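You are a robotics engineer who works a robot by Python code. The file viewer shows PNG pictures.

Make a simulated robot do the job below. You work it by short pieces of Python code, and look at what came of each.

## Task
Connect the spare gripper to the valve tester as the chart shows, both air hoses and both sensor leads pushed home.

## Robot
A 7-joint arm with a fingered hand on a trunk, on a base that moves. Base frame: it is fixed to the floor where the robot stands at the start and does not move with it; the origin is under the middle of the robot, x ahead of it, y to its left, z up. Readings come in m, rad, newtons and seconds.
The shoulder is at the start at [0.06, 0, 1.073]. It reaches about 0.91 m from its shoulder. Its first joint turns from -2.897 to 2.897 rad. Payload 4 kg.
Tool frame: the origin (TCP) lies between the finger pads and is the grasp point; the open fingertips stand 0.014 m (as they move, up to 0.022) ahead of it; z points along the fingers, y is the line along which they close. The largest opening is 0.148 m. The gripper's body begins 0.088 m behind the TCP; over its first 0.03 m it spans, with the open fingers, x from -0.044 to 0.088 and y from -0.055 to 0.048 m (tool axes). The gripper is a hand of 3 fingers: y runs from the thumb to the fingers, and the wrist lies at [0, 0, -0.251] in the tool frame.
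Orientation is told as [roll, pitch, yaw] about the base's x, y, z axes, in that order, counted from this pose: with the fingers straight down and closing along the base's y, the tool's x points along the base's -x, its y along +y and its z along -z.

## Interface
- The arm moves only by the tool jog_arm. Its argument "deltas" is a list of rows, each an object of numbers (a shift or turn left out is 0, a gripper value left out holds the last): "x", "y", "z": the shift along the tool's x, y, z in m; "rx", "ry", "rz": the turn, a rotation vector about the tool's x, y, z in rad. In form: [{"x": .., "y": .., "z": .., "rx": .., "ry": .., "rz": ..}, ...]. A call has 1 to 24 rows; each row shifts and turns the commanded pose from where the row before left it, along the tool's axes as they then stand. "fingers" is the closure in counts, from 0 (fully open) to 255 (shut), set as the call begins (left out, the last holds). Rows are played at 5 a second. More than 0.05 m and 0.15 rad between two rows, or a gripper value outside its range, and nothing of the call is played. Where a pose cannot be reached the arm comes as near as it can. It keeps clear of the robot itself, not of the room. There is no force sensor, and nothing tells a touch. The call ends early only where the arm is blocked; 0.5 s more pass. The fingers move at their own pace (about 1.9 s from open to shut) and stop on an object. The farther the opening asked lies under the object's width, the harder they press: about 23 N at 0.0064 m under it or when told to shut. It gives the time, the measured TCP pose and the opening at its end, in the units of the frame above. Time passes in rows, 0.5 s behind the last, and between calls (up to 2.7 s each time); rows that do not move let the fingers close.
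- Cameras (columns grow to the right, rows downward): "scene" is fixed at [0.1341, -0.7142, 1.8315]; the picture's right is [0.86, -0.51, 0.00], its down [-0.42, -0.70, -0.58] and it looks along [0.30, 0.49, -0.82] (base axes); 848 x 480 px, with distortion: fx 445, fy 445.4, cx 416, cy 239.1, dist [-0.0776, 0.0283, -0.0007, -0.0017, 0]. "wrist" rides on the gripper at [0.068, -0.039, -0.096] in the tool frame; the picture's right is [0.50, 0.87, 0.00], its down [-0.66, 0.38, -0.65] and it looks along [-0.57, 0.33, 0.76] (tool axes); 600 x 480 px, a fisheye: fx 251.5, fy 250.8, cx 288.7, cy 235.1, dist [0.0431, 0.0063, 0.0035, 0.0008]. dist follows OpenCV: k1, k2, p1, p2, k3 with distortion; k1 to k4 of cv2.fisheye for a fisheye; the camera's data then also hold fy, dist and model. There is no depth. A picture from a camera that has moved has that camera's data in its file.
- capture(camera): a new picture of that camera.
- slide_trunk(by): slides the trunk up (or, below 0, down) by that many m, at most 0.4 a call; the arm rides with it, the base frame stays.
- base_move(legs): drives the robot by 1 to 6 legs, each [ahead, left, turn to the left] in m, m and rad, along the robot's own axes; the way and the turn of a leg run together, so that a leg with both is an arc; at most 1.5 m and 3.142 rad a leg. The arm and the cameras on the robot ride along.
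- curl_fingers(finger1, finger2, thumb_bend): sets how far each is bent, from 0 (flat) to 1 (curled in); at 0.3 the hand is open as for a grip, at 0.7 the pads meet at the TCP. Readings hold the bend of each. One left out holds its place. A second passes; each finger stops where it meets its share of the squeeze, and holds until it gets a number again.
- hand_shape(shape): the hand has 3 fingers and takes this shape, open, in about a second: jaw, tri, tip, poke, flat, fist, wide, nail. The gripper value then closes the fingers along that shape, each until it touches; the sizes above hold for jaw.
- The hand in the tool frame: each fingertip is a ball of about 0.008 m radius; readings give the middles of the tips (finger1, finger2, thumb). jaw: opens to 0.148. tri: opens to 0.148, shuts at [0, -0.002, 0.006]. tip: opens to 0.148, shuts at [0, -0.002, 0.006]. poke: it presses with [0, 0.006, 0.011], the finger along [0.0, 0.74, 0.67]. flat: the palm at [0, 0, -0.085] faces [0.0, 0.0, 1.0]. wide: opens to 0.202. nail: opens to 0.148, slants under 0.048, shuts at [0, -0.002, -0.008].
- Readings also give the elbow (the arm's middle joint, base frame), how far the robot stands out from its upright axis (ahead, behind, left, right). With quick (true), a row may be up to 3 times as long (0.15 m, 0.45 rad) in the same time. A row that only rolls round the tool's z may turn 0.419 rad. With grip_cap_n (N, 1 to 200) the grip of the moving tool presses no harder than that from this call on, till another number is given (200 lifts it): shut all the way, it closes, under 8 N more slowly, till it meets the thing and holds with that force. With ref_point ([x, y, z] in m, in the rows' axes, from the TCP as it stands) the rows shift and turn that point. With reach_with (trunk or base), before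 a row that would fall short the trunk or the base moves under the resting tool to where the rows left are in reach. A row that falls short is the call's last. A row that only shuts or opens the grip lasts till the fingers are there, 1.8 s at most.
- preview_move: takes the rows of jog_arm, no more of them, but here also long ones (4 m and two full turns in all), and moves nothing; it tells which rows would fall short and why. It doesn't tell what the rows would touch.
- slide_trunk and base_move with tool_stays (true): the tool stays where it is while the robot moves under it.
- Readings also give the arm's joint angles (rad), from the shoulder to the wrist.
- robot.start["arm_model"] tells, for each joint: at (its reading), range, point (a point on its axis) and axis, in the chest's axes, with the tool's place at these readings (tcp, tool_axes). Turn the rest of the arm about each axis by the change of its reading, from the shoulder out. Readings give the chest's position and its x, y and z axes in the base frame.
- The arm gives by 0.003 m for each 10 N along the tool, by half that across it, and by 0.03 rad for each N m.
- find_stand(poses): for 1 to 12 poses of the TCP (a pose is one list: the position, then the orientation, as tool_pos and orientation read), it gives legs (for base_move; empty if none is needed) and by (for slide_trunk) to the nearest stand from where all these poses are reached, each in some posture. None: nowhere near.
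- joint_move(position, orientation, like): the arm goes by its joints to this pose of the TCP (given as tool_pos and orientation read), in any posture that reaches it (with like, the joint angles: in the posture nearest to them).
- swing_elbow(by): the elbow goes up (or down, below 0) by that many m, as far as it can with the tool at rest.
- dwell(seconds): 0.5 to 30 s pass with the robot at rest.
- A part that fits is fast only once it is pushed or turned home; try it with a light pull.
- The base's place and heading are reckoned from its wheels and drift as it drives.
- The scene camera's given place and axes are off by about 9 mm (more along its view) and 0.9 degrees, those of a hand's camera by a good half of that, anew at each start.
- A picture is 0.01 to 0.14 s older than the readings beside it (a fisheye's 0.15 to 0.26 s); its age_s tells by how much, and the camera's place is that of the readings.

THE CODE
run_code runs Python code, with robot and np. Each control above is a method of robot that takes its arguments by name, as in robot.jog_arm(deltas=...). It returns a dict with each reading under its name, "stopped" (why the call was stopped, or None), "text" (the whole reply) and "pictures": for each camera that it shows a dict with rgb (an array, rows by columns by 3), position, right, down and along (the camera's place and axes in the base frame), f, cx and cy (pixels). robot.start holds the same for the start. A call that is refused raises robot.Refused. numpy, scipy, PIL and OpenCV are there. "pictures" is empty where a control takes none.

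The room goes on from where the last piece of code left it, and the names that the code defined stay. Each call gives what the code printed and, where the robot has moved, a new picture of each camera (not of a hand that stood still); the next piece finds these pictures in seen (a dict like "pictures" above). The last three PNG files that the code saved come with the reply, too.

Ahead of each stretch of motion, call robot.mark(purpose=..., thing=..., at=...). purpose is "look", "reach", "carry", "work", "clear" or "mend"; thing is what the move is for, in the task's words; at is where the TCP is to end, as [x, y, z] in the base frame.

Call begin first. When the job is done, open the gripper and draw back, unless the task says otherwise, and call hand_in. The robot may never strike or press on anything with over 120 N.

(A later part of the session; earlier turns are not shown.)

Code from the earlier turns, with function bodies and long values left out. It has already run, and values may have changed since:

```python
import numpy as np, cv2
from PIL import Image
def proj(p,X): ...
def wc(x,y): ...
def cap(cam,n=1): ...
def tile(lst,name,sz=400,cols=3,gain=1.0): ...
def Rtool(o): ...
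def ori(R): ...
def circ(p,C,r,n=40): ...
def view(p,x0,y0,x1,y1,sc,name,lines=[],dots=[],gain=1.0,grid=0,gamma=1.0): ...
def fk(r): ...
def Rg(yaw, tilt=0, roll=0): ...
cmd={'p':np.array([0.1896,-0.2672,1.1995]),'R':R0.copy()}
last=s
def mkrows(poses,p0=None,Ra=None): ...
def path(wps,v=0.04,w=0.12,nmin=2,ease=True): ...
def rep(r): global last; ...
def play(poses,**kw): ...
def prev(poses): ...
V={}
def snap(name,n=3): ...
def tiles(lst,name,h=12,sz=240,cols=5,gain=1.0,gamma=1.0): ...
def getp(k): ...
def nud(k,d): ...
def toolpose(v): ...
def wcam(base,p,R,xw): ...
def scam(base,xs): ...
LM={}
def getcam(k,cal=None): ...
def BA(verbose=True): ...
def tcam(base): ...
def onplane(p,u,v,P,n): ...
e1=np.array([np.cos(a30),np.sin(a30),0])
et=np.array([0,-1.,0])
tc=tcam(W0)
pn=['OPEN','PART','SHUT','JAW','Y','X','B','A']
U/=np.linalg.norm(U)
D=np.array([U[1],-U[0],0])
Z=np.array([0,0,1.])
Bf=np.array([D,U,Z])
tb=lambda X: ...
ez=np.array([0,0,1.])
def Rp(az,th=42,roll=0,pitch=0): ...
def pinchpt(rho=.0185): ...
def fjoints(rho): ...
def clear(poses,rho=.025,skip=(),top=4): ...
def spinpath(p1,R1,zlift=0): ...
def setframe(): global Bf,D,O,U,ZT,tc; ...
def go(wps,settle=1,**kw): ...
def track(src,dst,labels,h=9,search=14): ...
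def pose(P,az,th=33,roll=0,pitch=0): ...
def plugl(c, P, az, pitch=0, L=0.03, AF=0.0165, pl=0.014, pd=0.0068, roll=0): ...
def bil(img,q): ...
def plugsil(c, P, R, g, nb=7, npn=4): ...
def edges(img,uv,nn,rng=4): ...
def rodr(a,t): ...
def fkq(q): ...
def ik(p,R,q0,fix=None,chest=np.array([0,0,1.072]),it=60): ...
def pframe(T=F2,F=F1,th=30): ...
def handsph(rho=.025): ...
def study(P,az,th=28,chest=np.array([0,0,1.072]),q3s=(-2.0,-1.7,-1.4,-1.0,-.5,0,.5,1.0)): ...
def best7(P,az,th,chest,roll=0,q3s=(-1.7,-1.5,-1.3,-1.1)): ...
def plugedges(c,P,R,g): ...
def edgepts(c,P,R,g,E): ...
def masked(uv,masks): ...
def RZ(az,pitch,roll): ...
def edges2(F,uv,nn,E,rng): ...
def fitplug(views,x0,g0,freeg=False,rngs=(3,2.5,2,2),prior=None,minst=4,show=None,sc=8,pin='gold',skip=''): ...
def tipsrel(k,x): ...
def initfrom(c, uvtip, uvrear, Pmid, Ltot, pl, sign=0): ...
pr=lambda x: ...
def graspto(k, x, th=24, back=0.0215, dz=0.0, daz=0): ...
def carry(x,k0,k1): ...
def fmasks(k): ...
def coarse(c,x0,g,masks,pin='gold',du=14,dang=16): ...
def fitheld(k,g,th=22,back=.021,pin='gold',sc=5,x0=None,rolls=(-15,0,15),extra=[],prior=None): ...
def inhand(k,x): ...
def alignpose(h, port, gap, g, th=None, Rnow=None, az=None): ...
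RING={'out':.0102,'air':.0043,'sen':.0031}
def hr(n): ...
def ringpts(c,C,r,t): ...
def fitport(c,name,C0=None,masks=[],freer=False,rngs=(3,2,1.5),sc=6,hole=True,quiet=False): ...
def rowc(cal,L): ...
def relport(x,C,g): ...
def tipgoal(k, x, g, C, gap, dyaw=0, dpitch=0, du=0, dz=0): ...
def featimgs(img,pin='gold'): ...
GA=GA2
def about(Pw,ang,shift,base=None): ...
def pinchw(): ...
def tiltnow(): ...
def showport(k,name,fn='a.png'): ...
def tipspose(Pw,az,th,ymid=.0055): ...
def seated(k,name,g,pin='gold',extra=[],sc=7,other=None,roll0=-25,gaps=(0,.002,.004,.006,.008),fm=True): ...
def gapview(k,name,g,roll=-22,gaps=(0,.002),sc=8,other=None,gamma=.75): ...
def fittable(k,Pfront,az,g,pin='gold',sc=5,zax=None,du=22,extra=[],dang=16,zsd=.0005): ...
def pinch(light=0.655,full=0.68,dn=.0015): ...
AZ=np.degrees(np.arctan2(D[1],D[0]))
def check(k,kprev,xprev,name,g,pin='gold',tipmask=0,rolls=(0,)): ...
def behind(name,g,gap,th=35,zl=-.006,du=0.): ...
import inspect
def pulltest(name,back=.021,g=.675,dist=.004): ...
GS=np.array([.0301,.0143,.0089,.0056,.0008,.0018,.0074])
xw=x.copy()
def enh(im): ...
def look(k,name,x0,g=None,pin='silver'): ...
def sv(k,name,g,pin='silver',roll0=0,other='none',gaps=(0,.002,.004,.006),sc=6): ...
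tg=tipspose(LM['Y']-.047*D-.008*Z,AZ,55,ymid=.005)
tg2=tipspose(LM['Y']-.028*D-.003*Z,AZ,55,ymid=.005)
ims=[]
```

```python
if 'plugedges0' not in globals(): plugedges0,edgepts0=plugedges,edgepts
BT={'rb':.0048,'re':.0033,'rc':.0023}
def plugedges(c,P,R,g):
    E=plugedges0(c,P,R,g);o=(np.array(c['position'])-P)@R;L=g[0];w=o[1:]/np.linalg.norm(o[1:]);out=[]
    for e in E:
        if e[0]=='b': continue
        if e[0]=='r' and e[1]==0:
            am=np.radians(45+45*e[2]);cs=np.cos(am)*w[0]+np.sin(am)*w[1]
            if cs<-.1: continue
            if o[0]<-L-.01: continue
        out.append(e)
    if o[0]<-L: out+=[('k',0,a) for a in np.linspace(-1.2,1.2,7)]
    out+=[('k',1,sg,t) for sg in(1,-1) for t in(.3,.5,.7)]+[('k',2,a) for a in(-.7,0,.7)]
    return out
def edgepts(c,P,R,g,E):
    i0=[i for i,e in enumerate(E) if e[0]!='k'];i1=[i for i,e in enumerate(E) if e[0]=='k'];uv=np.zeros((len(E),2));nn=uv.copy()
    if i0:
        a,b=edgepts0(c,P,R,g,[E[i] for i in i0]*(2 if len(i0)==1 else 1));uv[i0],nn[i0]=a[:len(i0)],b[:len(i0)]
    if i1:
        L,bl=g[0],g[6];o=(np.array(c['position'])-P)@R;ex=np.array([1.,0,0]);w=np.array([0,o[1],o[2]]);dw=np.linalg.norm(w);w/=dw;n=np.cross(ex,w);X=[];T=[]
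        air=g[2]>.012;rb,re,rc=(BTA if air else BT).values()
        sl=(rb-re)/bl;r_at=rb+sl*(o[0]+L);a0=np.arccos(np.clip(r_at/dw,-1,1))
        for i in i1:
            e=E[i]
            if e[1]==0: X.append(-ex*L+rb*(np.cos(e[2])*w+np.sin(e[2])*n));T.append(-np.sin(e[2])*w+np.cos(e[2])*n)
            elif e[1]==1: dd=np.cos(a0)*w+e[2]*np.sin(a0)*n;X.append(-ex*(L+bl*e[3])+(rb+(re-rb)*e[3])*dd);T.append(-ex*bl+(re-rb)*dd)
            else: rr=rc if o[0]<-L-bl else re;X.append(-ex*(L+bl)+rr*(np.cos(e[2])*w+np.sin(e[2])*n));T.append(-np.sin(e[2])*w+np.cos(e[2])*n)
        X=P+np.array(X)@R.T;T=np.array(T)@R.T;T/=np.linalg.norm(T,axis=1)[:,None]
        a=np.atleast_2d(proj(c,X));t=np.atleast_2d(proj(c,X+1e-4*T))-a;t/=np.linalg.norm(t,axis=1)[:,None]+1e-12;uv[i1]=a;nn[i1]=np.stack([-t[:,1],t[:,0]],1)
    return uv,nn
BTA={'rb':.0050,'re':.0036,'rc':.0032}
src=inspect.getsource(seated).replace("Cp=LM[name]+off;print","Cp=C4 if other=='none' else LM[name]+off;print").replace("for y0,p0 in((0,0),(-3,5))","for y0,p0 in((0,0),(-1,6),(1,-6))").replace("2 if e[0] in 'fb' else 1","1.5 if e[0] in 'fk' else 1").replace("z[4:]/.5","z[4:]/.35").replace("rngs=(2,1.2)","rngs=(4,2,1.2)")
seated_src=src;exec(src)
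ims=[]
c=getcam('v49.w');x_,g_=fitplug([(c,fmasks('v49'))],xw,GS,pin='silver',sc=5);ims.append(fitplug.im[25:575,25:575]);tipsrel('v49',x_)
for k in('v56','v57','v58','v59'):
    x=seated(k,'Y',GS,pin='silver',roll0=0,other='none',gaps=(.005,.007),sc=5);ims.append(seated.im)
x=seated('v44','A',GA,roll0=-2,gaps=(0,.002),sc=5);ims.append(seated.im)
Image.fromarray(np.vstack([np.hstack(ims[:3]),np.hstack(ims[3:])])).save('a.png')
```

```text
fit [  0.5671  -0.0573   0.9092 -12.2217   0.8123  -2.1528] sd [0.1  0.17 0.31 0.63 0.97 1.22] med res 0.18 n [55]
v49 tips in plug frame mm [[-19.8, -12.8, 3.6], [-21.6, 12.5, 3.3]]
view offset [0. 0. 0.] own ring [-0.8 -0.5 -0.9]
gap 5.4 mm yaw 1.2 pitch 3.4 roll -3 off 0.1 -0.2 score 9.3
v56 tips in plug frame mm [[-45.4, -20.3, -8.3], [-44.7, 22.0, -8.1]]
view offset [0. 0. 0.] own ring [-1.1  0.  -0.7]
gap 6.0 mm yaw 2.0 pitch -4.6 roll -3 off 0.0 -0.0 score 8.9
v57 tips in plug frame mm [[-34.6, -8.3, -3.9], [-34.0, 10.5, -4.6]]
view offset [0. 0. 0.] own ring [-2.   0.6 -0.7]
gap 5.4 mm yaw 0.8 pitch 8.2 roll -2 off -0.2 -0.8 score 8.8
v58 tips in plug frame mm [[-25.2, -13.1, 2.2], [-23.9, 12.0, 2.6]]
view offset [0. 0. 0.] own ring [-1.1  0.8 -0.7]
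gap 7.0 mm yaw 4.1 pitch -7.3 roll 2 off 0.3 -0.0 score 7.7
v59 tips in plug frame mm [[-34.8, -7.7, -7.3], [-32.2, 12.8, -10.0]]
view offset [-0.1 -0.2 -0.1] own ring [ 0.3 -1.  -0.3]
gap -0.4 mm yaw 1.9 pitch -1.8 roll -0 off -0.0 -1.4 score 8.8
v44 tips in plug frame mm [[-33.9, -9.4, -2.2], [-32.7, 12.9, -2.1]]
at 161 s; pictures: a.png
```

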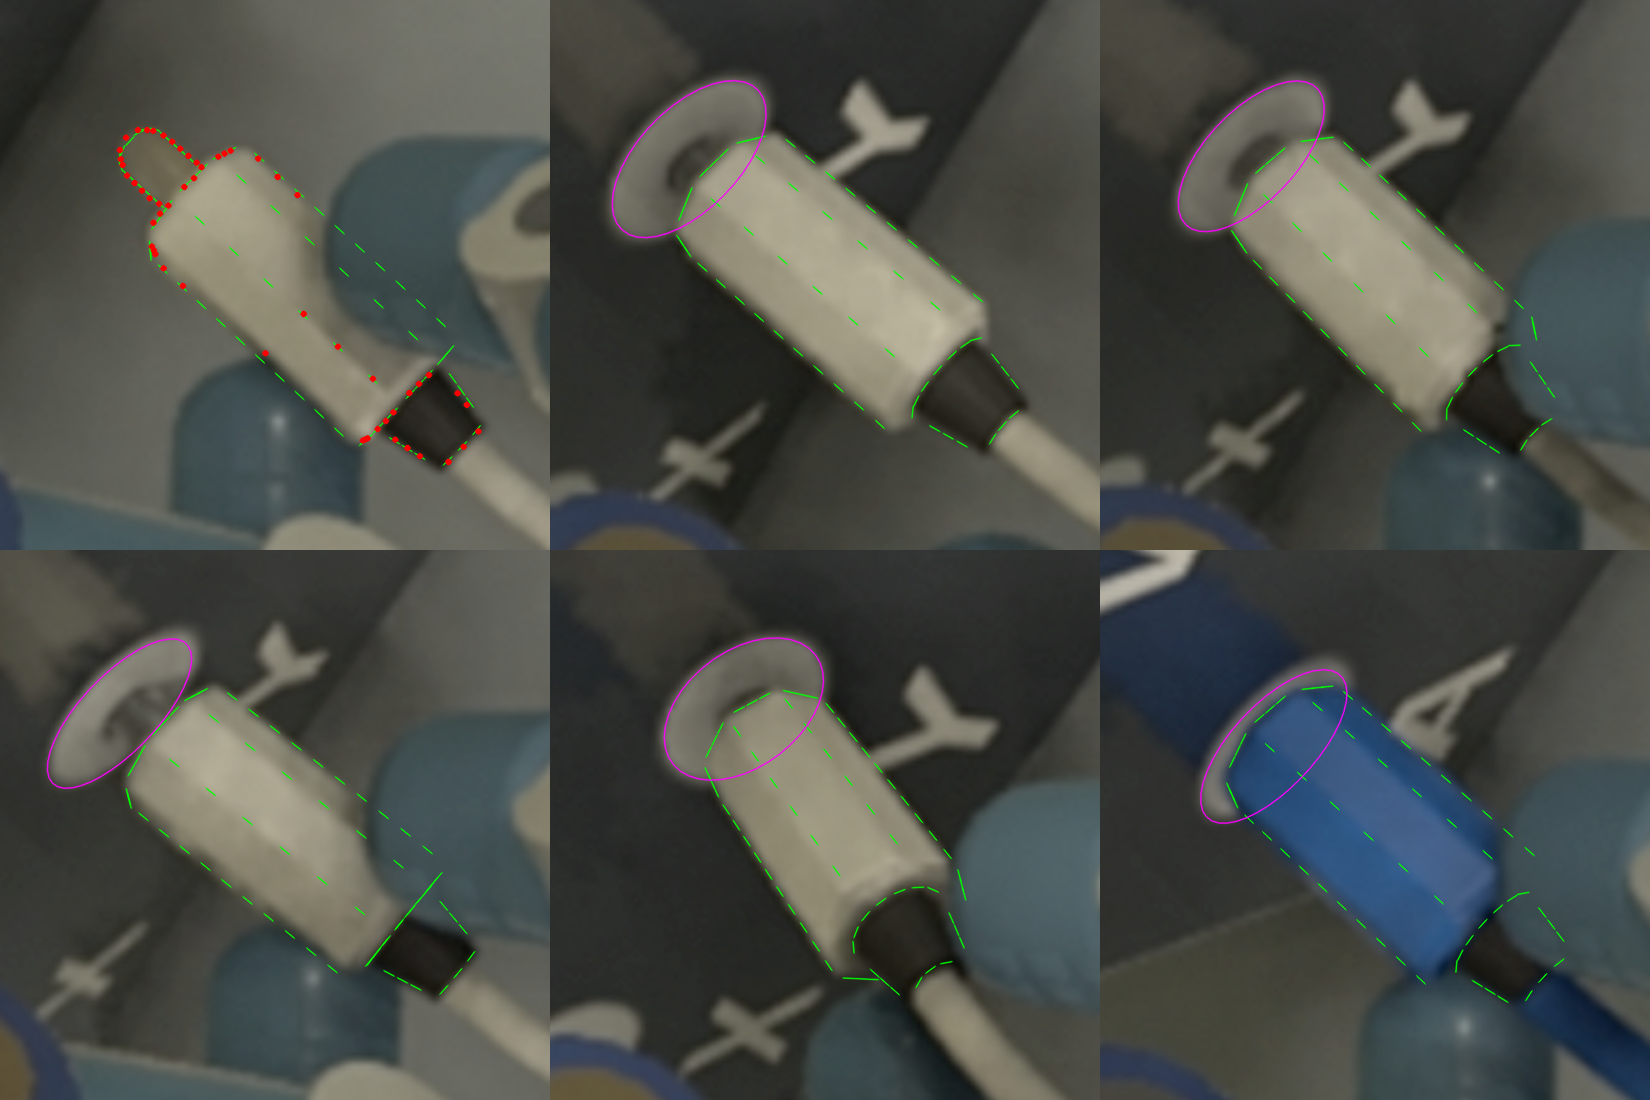

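```python
T50=lambda name,d,z,u=0.:tipspose(LM[name]+d*D+z*Z+u*U,AZ,50,ymid=.0055)
go([T50('Y',-.0412,-.009)],v=.003,settle=0)
rep(robot.curl_fingers(finger1=0.675,finger2=0.675))
go([T50('Y',-.046,-.008),T50('Y',-.045,-.0035)],v=.004,settle=2)
x=sv('v60','Y',GS,gaps=(.005,.007))
```

```text
t 161.5 stopped None pos [0.5689, -0.0566, 0.9054] meas-cmd mm [ 0.2 -0.1 -1.3] fk-cmd [-1.  -0.3 -1.4] rot err deg [-0.15  0.13 -0.09]
  q [-0.974, 0.96, -1.216, 2.349, -0.639, -0.728, -1.822] bend [0.66, 0.7, 1.0] tips [[0.0154, 0.0039, 0.0053], [-0.0073, 0.0055, 0.0042], [-0.0008, 0.0282, -0.0395]] w 0.0389
t 162.9 stopped None pos [0.5689, -0.0565, 0.9053] meas-cmd mm [ 0.2  0.  -1.4] fk-cmd [ 0.   1.2 -1. ] rot err deg [-0.15  0.13  0.02]
  q [-0.976, 0.96, -1.216, 2.347, -0.639, -0.728, -1.822] bend [0.67, 0.67, 1.0] tips [[0.0119, 0.0072, 0.0062], [-0.0121, 0.0071, 0.0059], [-0.0007, 0.0264, -0.0411]] w 0.0372
t 164.7 stopped None pos [0.5646, -0.0557, 0.9128] meas-cmd mm [-0.4 -0.   0.6] fk-cmd [-0.8  0.  -0. ] rot err deg [-0.15  0.13  0.02]
  q [-0.991, 0.937, -1.234, 2.363, -0.654, -0.721, -1.824] bend [0.67, 0.67, 1.0] tips [[0.0119, 0.0072, 0.0062], [-0.0121, 0.0071, 0.0059], [0.0005, 0.0281, -0.0389]] w 0.0356
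view offset [0. 0. 0.] own ring [-1.   0.1 -1. ]
gap 7.5 mm yaw 3.7 pitch 3.1 roll -3 off 0.2 0.1 score 9.1
v60 tips in plug frame mm [[-38.7, -9.2, -1.2], [-37.3, 14.8, -1.1]]
at 165 s; pictures: scene, wrist, a.png
```

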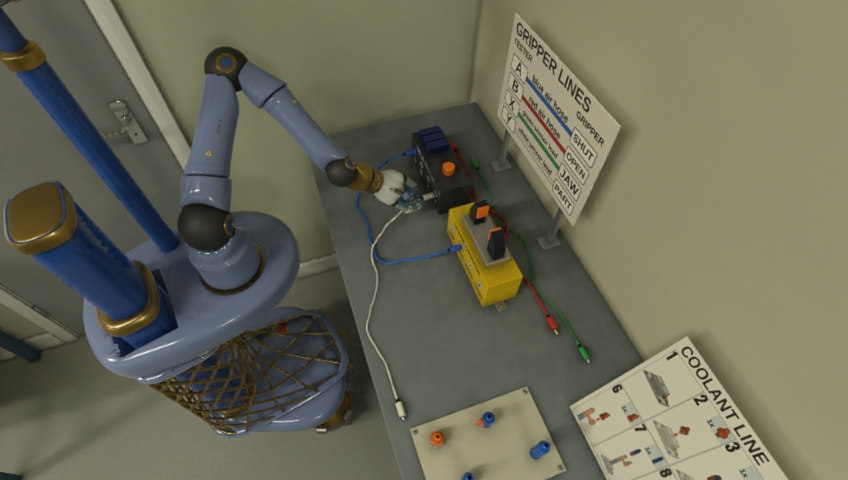

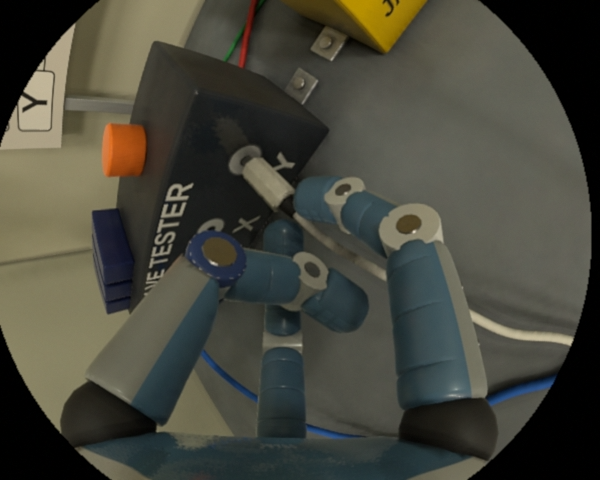

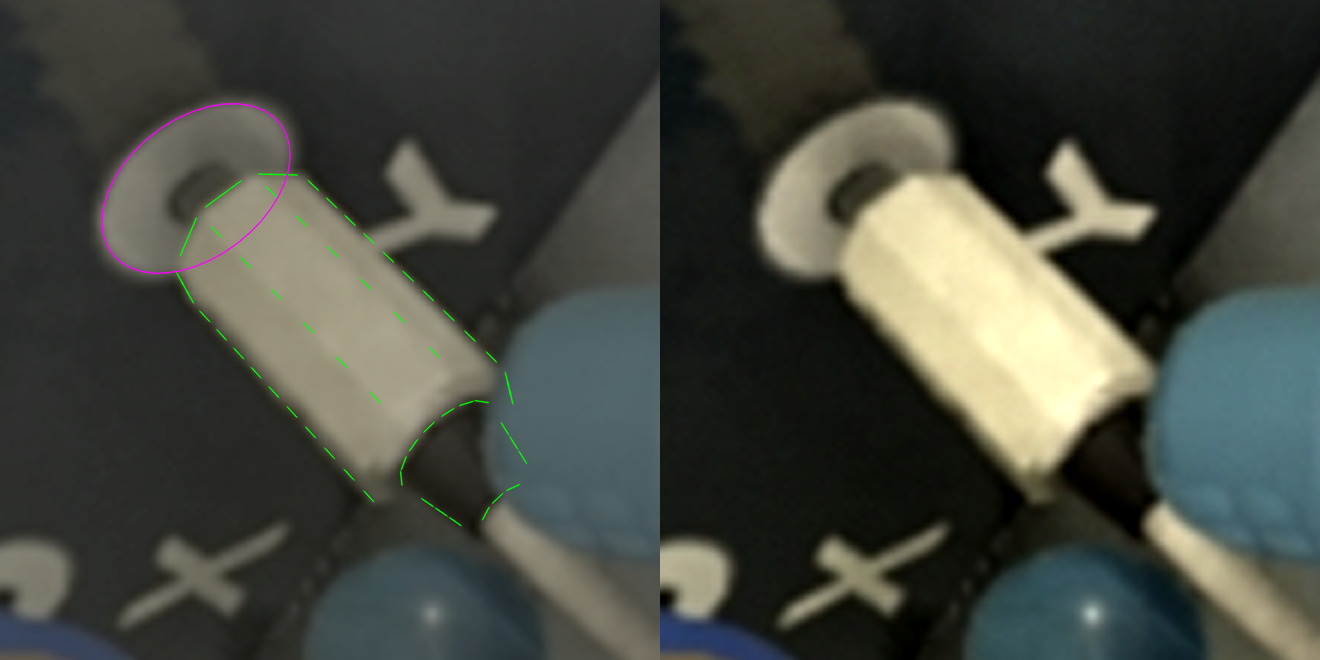

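```python
robot.mark(purpose='work',thing='push the white sensor lead home in port Y',at=list(map(float,T50('Y',-.030,0)[0])))
rep(robot.curl_fingers(finger1=0.684,finger2=0.684))
go([T50('Y',-.0415,-.0025),T50('Y',-.036,-.0005)],v=.003,settle=2)
x=sv('v61','Y',GS,gaps=(.002,.005,.007));print((Bf@(fk(last)[0]-cmd['p'])*1e3).round(1))
```

```text
t 165.9 stopped None pos [0.5646, -0.0557, 0.9128] meas-cmd mm [-0.4 -0.   0.6] fk-cmd [-0.9  0.  -0.1] rot err deg [-0.15  0.13  0.02]
  q [-0.991, 0.937, -1.234, 2.363, -0.654, -0.721, -1.824] bend [0.68, 0.68, 1.0] tips [[0.0102, 0.0067, 0.0065], [-0.0101, 0.0058, 0.0051], [0.0005, 0.0287, -0.0414]] w 0.0379
t 167.9 stopped None pos [0.5755, -0.0584, 0.9158] meas-cmd mm [ 1.7 -0.7  0.6] fk-cmd [-0.2 -0.3  0. ] rot err deg [-0.15  0.13 -0.09]
  q [-0.97, 0.93, -1.227, 2.33, -0.675, -0.702, -1.812] bend [0.69, 0.66, 1.0] tips [[0.0102, 0.0033, 0.0049], [-0.0101, 0.0141, 0.0058], [-0.0005, 0.0266, -0.0418]] w 0.0386
view offset [0. 0. 0.] own ring [-1.5  0.1 -1.3]
gap 7.6 mm yaw 4.0 pitch 10.7 roll -1 off 0.0 0.6 score 9.0
v61 tips in plug frame mm [[-25.6, -8.0, 9.6], [-32.0, 12.7, 1.8]]
[-0.1 -0.4  0. ]
at 168 s; pictures: scene, wrist, a.png
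```

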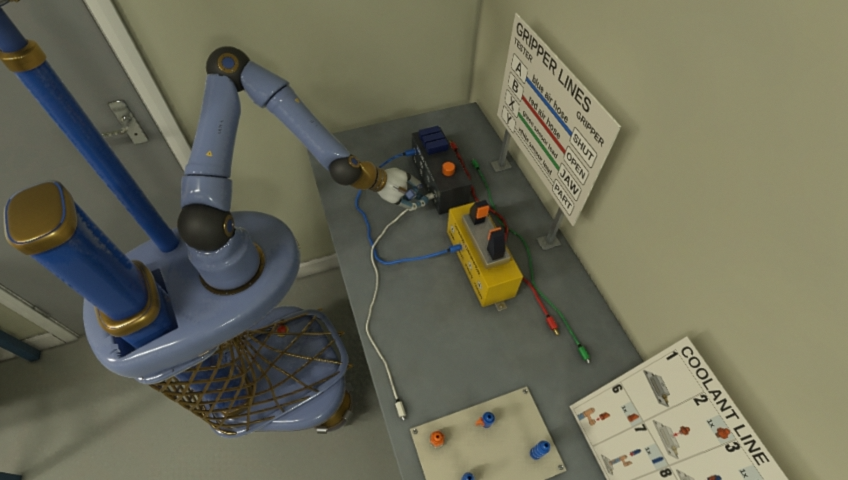

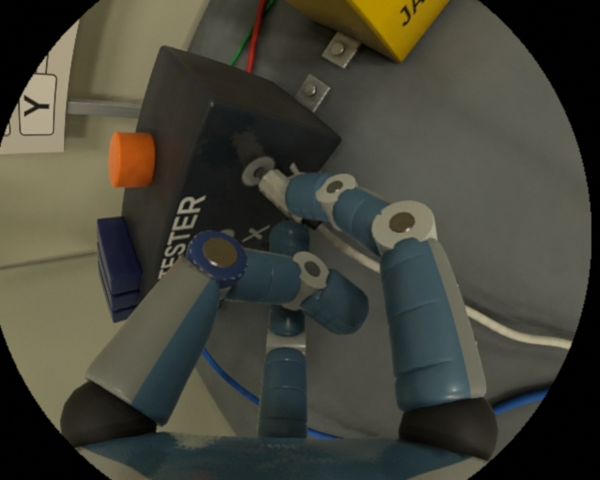

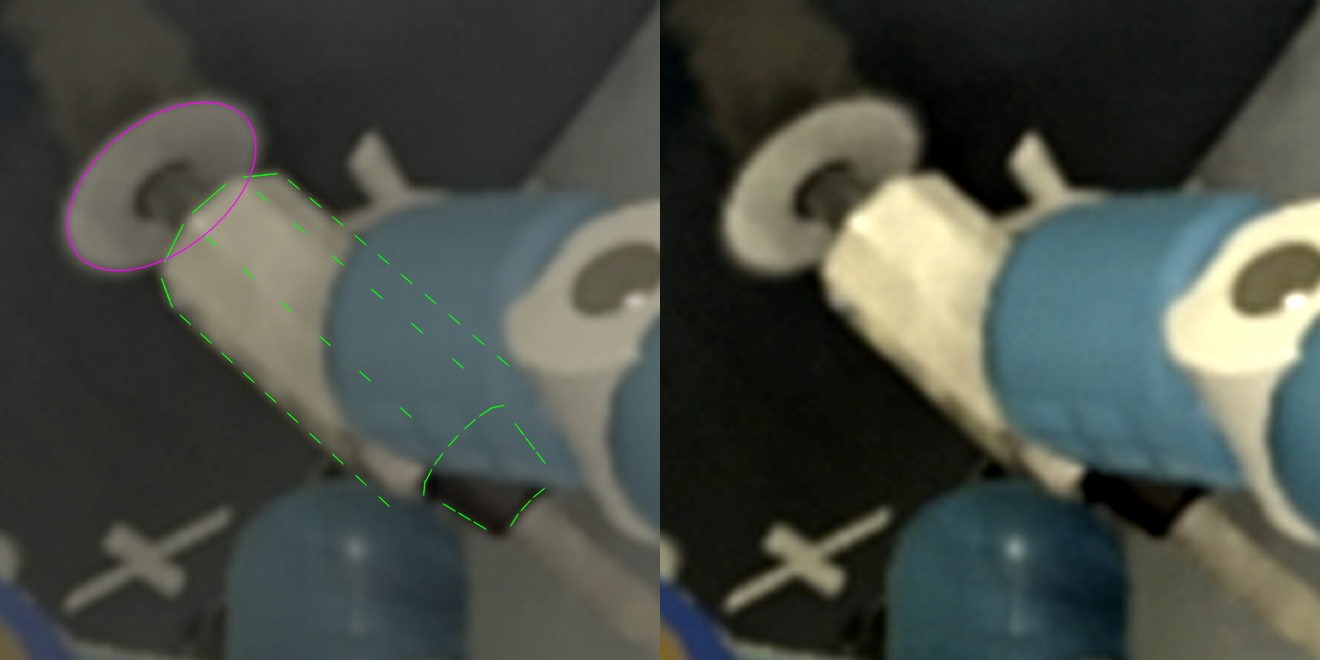

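```python
def nest(name,d,z=0.,u=0.,th=80):
    return tipspose(LM[name]+d*D+z*Z+u*U,AZ,th,ymid=0.)
wa=tipspose(LM['Y']-.052*D+.008*Z,AZ,56,ymid=.0055)
for th_ in(75,80,85):
    ps=path([wa,nest('Y',-.052,-.002,th=th_),nest('Y',-.028,0,th=th_)],v=.012,w=.1);clear(ps,rho=.025,top=3)
    q=np.array(last['joint angles'])
    for p,R in ps: q,pt=ik(p,R,q)
    print(th_,len(ps),q.round(2),pt[3].round(2),pt[5].round(2))
r=prev(path([wa,nest('Y',-.052,-.002),nest('Y',-.028,0)],v=.012,w=.1))
view(getcam('v2.w'),150,100,450,340,4,'a.png')
```

```text
clear [('tester', (0.0226, 'f12', 8)), ('table', (0.0267, 'f21', 5)), ('button', (0.0655, 'f22', 8))]
75 9 [-1.04  1.37 -1.1   2.43  0.15 -1.11 -1.96] [0.26 0.27 1.12] [ 0.34 -0.01  0.97]
clear [('tester', (0.0215, 'f12', 9)), ('table', (0.023, 'f20', 6)), ('yellow', (0.0647, 'f12', 9))]
80 10 [-1.05  1.44 -1.06  2.42  0.31 -1.15 -1.97] [0.26 0.28 1.1 ] [ 0.34 -0.    0.95]
clear [('table', (0.0144, 'palm-0.12', 7)), ('tester', (0.0204, 'f12', 10)), ('yellow', (0.0638, 'f12', 10))]
85 11 [-1.05  1.51 -1.01  2.4   0.47 -1.19 -1.98] [0.25 0.28 1.07] [ 0.33 -0.    0.93]
every row is in reach
fingertips at the last pose, as now bent (base frame): [[0.579, -0.07, 0.905], [0.582, -0.05, 0.892], [0.533, -0.049, 0.889]]
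at 168 s; pictures: scene, wrist, a.png
```

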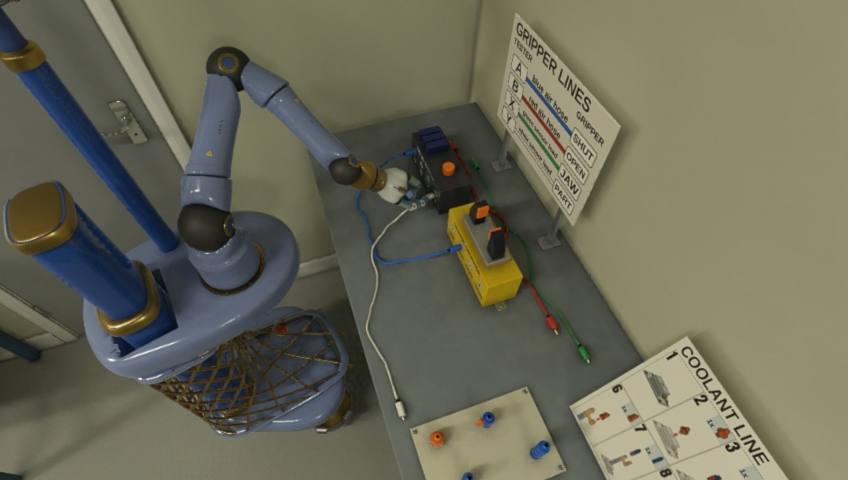

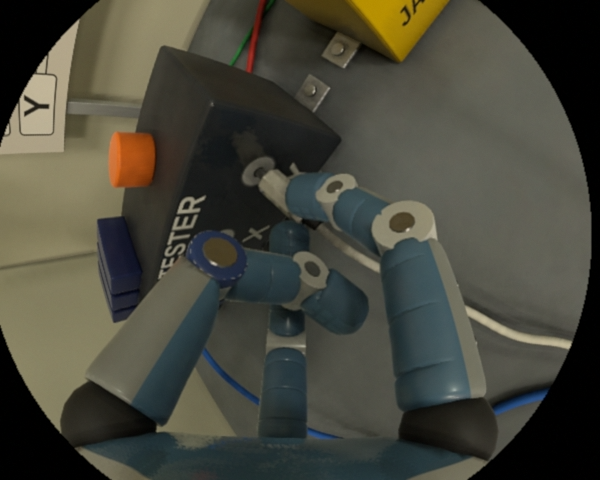

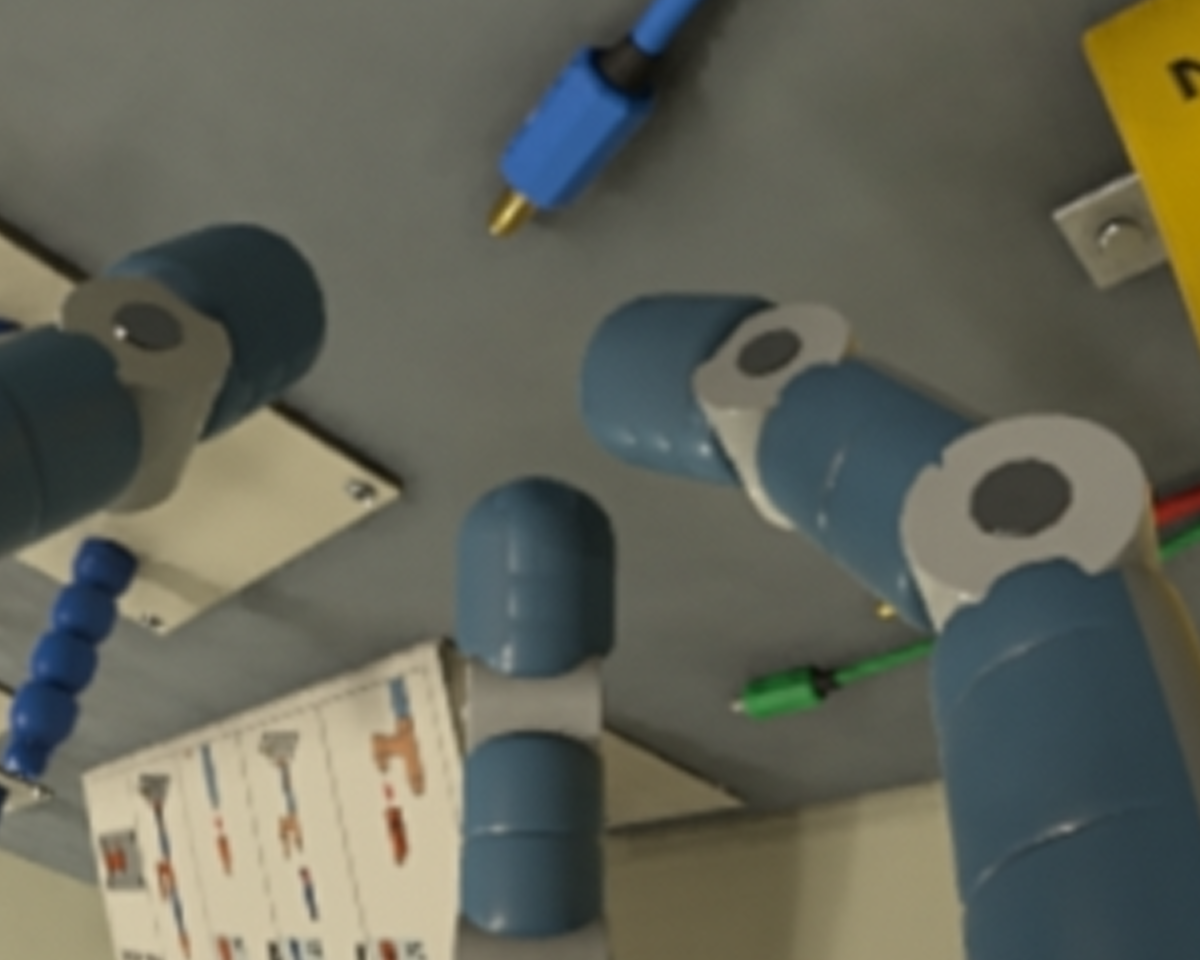

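```python
robot.mark(purpose='mend',thing='nest the white plug in port Y between three fingertips',at=list(map(float,nest('Y',-.044,-.002)[0])))
rep(robot.curl_fingers(finger1=0.61,finger2=0.61))
go([wa],v=.012,w=.1,settle=0)
rep(robot.curl_fingers(thumb_bend=0.61))
go([nest('Y',-.050,-.003,th=80)],v=.012,w=.1,settle=2)
x=sv('v62','Y',GS,gaps=(.005,.007));print((Bf@(fk(last)[0]-cmd['p'])*1e3).round(1))
```

```text
t 169.1 stopped None pos [0.5758, -0.0577, 0.9144] meas-cmd mm [ 2.  -0.  -0.8] fk-cmd [-0.2 -0.5 -0.5] rot err deg [-0.15  0.13  0.02]
  q [-0.97, 0.932, -1.227, 2.33, -0.675, -0.703, -1.812] bend [0.61, 0.61, 1.0] tips [[0.0213, 0.0117, 0.006], [-0.0206, 0.0125, 0.0053], [0.0, 0.0285, -0.0377]] w 0.0367
t 169.9 stopped None pos [0.5572, -0.0546, 0.9233] meas-cmd mm [-0.2 -0.6 -0.2] fk-cmd [-0.4 -0.6 -1.2] rot err deg [ 0.15  0.16 -0.03]
  q [-1.047, 1.007, -1.264, 2.44, -0.478, -0.831, -1.89] bend [0.61, 0.61, 1.0] tips [[0.0214, 0.0126, 0.0062], [-0.0206, 0.0125, 0.0053], [0.0, 0.0285, -0.0377]] w 0.0367
t 171.2 stopped None pos [0.5574, -0.0528, 0.923] meas-cmd mm [ 0.   1.2 -0.5] fk-cmd [-0.9  1.  -0.7] rot err deg [ 0.15  0.16 -0.03]
  q [-1.051, 1.005, -1.265, 2.442, -0.478, -0.831, -1.89] bend [0.61, 0.61, 0.62] tips [[0.0214, 0.0126, 0.0062], [-0.0206, 0.0125, 0.0053], [-0.0008, -0.0145, -0.0005]] w 0.0195
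t 173.1 stopped None pos [0.554, -0.0545, 0.905] meas-cmd mm [-1.4 -1.  -0.6] fk-cmd [-1.4 -0.1 -0.2] rot err deg [-0.03  0.14 -0.09]
  q [-1.077, 1.436, -1.014, 2.484, 0.356, -1.187, -1.976] bend [0.61, 0.61, 0.61] tips [[0.0214, 0.0126, 0.0062], [-0.0206, 0.0125, 0.0053], [0.0, -0.0233, 0.0057]] w 0.0273
view offset [0. 0. 0.] own ring [-0.8 -0.1 -2.6]
gap 8.2 mm yaw 0.2 pitch 4.0 roll 4 off -0.1 -0.7 score 3.2
v62 tips in plug frame mm [[-44.6, -21.4, -8.5], [-45.2, 20.6, -8.2]]
[-1.4 -0.4 -0.2]
at 173 s; pictures: scene, wrist, a.png
```

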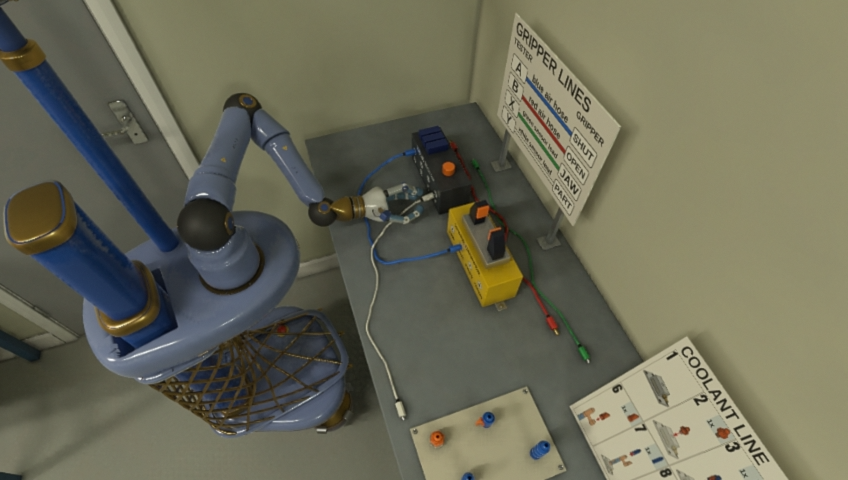

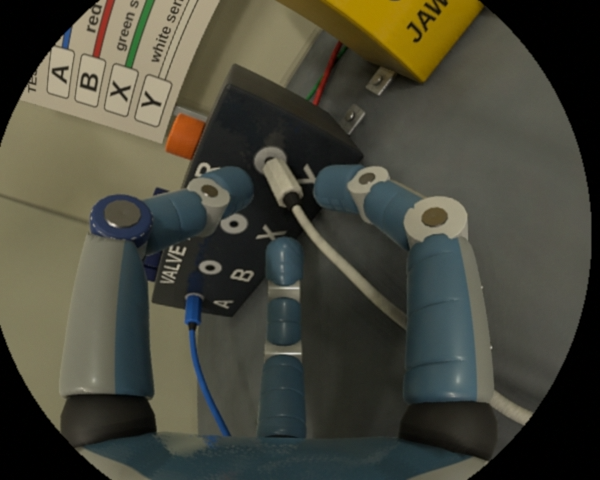

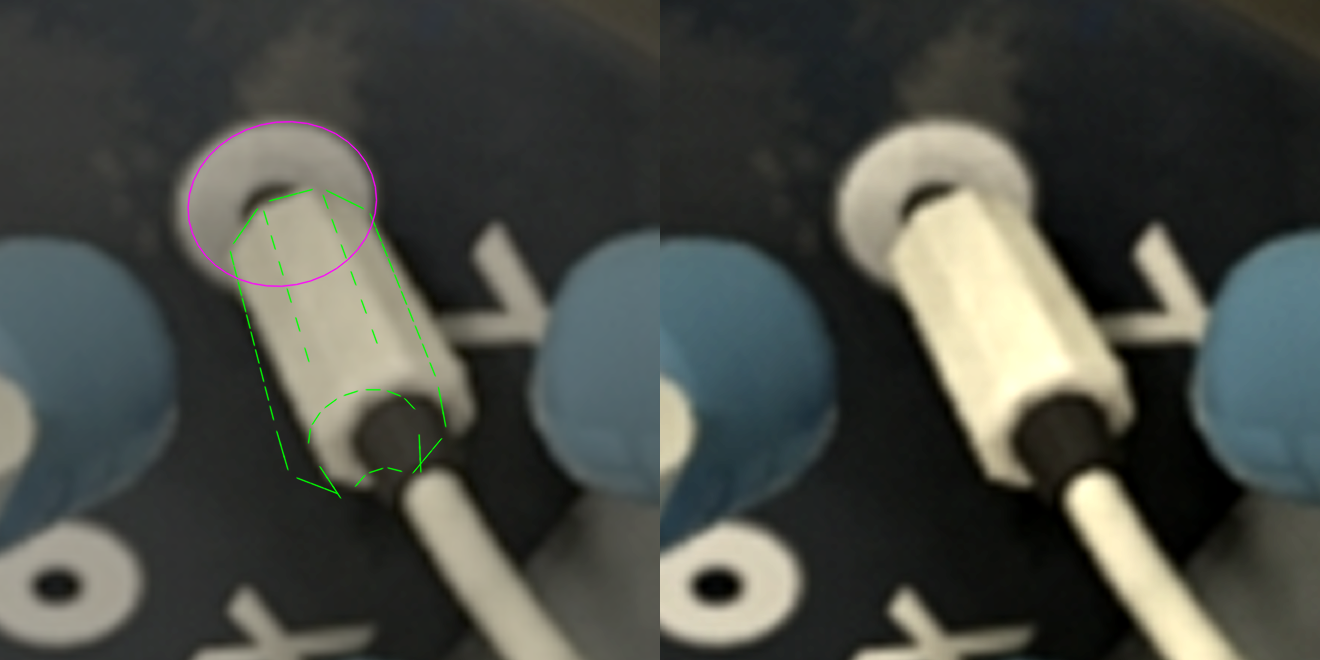

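```python
k='v62';c=getcam(k+'.w');offs=[]
for nm in('X','B'):
    C_,uv=fitport(c,nm,freer=True,rngs=(5,3,1.5),sc=10);offs.append(C_-LM[nm])
C_,uv=fitport(c,'Y',C0=LM['Y']+offs[0],masks=[(*proj(c,LM['Y']+offs[0]-s_*D),14.5) for s_ in(.008,.012,.016)],hole=False,freer=True,rngs=(3,2,1.2),sc=10)
src=seated_src.replace("for y0,p0 in((0,0),(-1,6),(1,-6))","for y0,p0 in starts").replace("fm=True):","fm=True,starts=((0,0),(-1,6),(1,-6),(3,10),(3,4))):").replace("17.5) for s_ in(.004,.008,.012)","15.5) for s_ in(.006,.010,.014)")
seated_src=src;exec(src)
x=seated(k,'Y',GS,pin='silver',roll0=0,other='X',gaps=(.005,.007),sc=7,fm=False,starts=((0,6),(3,10),(3,4),(6,8),(6,13)))
Image.fromarray(seated.im).save('a.png')
p,R=V[k]['tp'];a=RZ(*x[3:])[:,0]
for s_ in(.0301,.0375): print(s_,'in tool',(R.T@(x[:3]-s_*a-p)*1e3).round(1),'bench',(Bf@(x[:3]-s_*a-LM['Y'])*1e3).round(1))
```

```text
X px 233.51 223.65 C-LM (d,u,z) mm [-1.15  0.64 -1.86] r [10.21  3.11] n [28, 32]
B px 209.73 267.29 C-LM (d,u,z) mm [-1.08  0.46 -1.52] r [10.33  4.11] n [32, 32]
Y px 269.9 160.87 C-LM (d,u,z) mm [-1.13  0.44 -2.06] r [10.22  3.2 ] n [20]
view offset [-1.1  0.6 -1.9] own ring [-1.1  0.4 -2.1]
gap 7.3 mm yaw 1.9 pitch 11.6 roll 3 off -0.1 0.0 score 7.7
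v62 tips in plug frame mm [[-46.8, -20.5, -2.4], [-46.2, 21.5, -2.3]]
0.0301 in tool [ 0.3  4.3 20.1] bench [-37.7  -0.7  -9.9]
0.0375 in tool [ 0.6  7.  13.2] bench [-44.9  -1.  -11.4]
at 173 s; pictures: a.png
```

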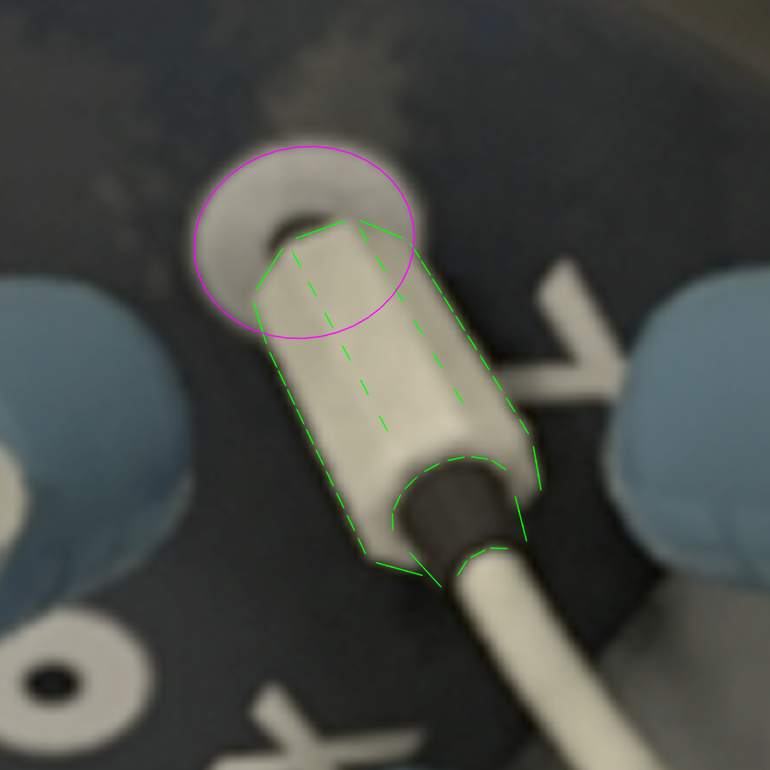

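```python
go([nest('Y',-.0468,-.0115,-.0005)],v=.005,settle=0)
rep(robot.curl_fingers(finger1=0.686,finger2=0.686,thumb_bend=0.686))
go([nest('Y',-.0455,-.003,.0005)],v=.003,settle=2)
def sv3(k,name,g,other,pin='silver',gaps=(.003,.005,.007),starts=((0,0),(0,6),(0,-5),(3,10)),roll0=0):
    snap(k,3);c=getcam(k+'.w');RING['out']=.0099 if name in pn[:4] else .0102;p,R=V[k]['tp'];T=np.array(V[k]['r']['fingertips'])
    ex=[]
    for t,e in((T[0],e1),(T[2],et)):
        for s_ in(0,.008,.016):
            Cc=t+s_*(e-ez)*.7;u,v=proj(tc,Cc);ex.append((u,v,251*.0095/np.linalg.norm(Cc-tc['position'])+1))
    x=seated(k,name,g,pin=pin,roll0=roll0,other=other,gaps=gaps,sc=7,fm=False,starts=starts,extra=ex)
    a=RZ(*x[3:])[:,0];print('rear in tool',(R.T@(x[:3]-g[0]*a-p)*1e3).round(1),'lag',(Bf@(fk(last)[0]-cmd['p'])*1e3).round(1))
    u,v=np.round(proj(c,x[:3]-.014*a));Image.fromarray(np.hstack([seated.im,enh(view(c,u-55,v-55,u+55,v+55,7,None))])).save('a.png');return x
x=sv3('v63','Y',GS,'B')
```

```text
t 174.0 stopped None pos [0.559, -0.0551, 0.8977] meas-cmd mm [ 0.6 -0.4  0.6] fk-cmd [ 0.4  0.8 -0.6] rot err deg [-0.03  0.14 -0.09]
  q [-1.065, 1.459, -0.998, 2.457, 0.375, -1.185, -1.976] bend [0.61, 0.61, 0.61] tips [[0.0214, 0.0126, 0.0062], [-0.0206, 0.0125, 0.0053], [0.0, -0.0233, 0.0057]] w 0.0273
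t 174.9 stopped None pos [0.5588, -0.0548, 0.8981] meas-cmd mm [ 0.4 -0.1  1. ] fk-cmd [-0.2  0.6 -0.5] rot err deg [-0.03  0.14 -0.09]
  q [-1.066, 1.457, -0.998, 2.459, 0.374, -1.183, -1.976] bend [0.68, 0.68, 0.68] tips [[0.0112, 0.0055, 0.0057], [-0.0107, 0.0061, 0.006], [0.0003, -0.012, 0.0058]] w 0.0054
t 176.4 stopped None pos [0.5597, -0.0542, 0.9055] meas-cmd mm [-0.2 -0.2 -0.1] fk-cmd [-0.7  0.9 -0.9] rot err deg [-0.03  0.14 -0.09]
  q [-1.073, 1.438, -1.019, 2.468, 0.351, -1.176, -1.976] bend [0.68, 0.68, 0.68] tips [[0.0112, 0.0055, 0.0057], [-0.0107, 0.0061, 0.006], [0.0003, -0.012, 0.0058]] w 0.0053
view offset [-1.1  0.5 -1.3] own ring [-1.2  0.6 -1.3]
gap 8.0 mm yaw 0.9 pitch 10.2 roll -2 off -0.0 0.0 score 6.4
v63 tips in plug frame mm [[-38.8, -10.2, 1.3], [-38.4, 11.7, 0.6]]
rear in tool [ 0.9  3.7 14.2] lag [-0.9  0.7 -0.9]
at 176 s; pictures: scene, wrist, a.png
```

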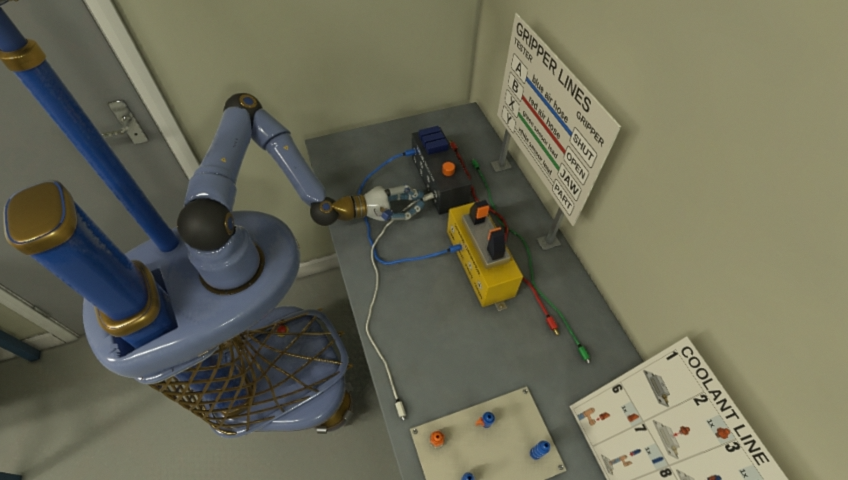

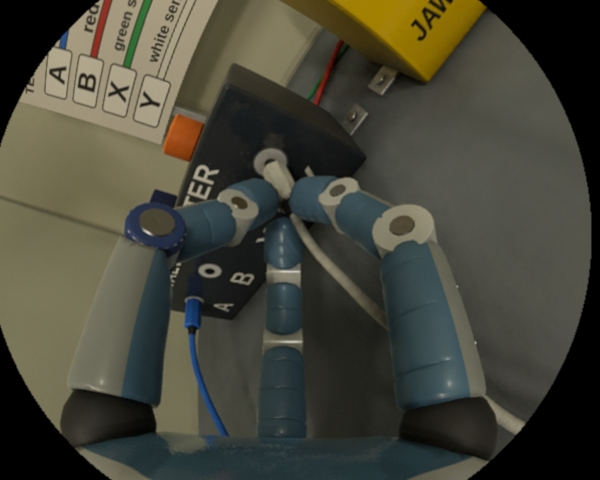

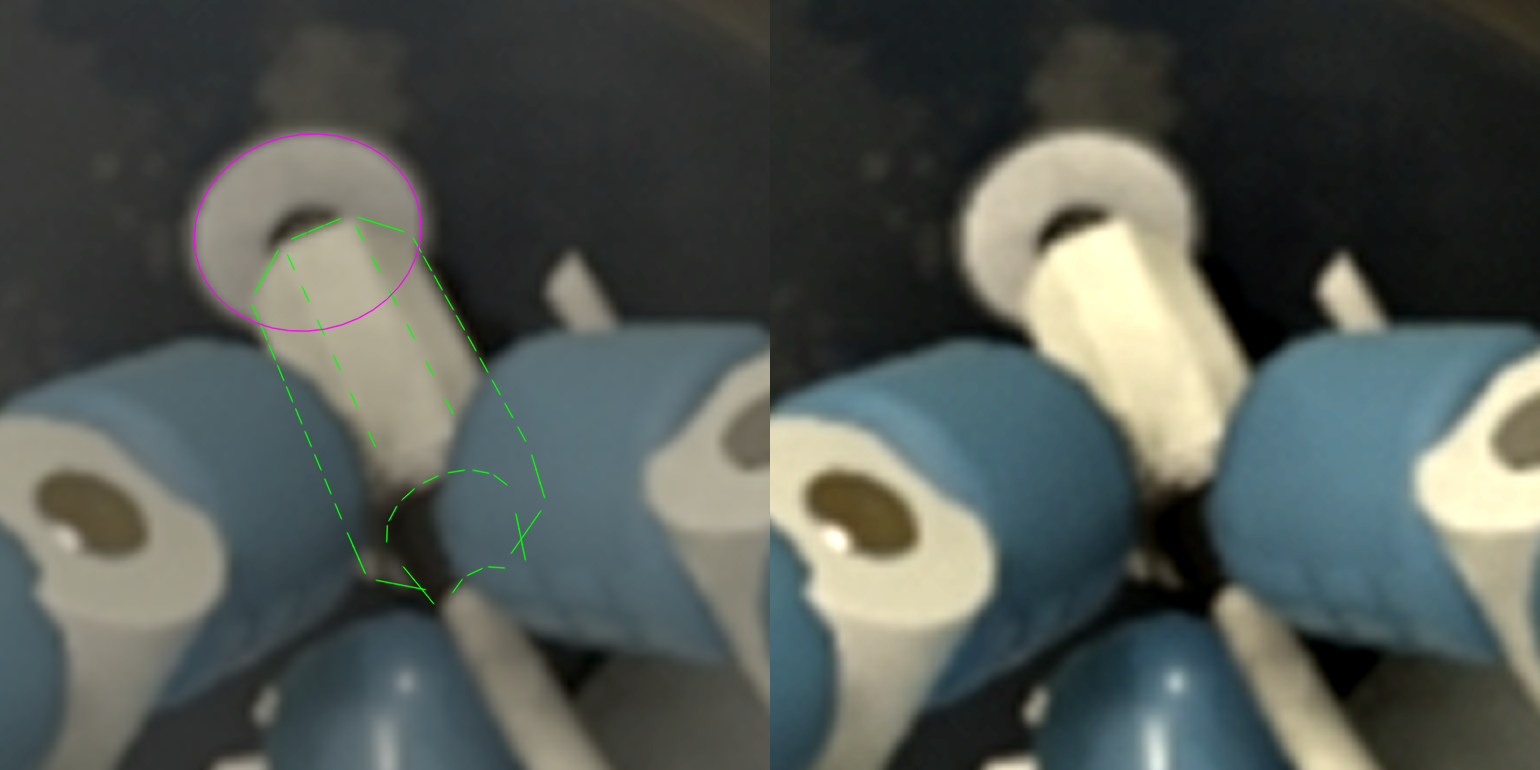

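```python
go([nest('Y',-.0465,-.0105,.0)],v=.005,settle=0)
rep(robot.curl_fingers(finger1=0.70,finger2=0.70,thumb_bend=0.68))
go([nest('Y',-.046,-.0012,.0005)],v=.003,settle=2)
x=sv3('v64','Y',GS,'B')
```

```text
t 177.2 stopped None pos [0.5596, -0.0554, 0.8984] meas-cmd mm [ 0.8 -1.1  0.3] fk-cmd [ 0.8  0.2 -0.5] rot err deg [-0.03  0.14 -0.09]
  q [-1.066, 1.457, -1.002, 2.456, 0.372, -1.18, -1.976] bend [0.68, 0.68, 0.68] tips [[0.0112, 0.0055, 0.0057], [-0.0107, 0.0061, 0.006], [0.0003, -0.012, 0.0058]] w 0.0053
t 178.3 stopped None pos [0.5587, -0.0564, 0.8974] meas-cmd mm [-0.1 -2.1 -0.7] fk-cmd [ 0.2  1.7 -1.1] rot err deg [-0.03  0.14 -0.09]
  q [-1.068, 1.457, -1.0, 2.457, 0.372, -1.182, -1.976] bend [0.7, 0.7, 0.68] tips [[0.0081, 0.0024, 0.0059], [-0.0077, 0.0031, 0.0058], [0.0, -0.0109, 0.0064]] w 0.0007
t 180.0 stopped None pos [0.558, -0.0555, 0.9073] meas-cmd mm [-1.4 -1.6 -0.1] fk-cmd [-1.2  0.7 -0.9] rot err deg [-0.    0.25 -0.09]
  q [-1.075, 1.435, -1.026, 2.473, 0.34, -1.176, -1.972] bend [0.69, 0.7, 0.68] tips [[0.009, 0.0029, 0.0059], [-0.0069, 0.0041, 0.0059], [0.0, -0.0109, 0.0064]] w 0.002
view offset [-1.3  0.4 -2.2] own ring [-1.4  0.6 -2.2]
gap 12.7 mm yaw 6.4 pitch -0.7 roll 4 off -0.0 -0.0 score 7.1
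v64 tips in plug frame mm [[-34.1, -3.5, -2.9], [-32.5, 12.4, -4.1]]
rear in tool [ 5.1 -0.6  8.9] lag [-1.3  0.4 -0.9]
at 180 s; pictures: scene, wrist, a.png
```

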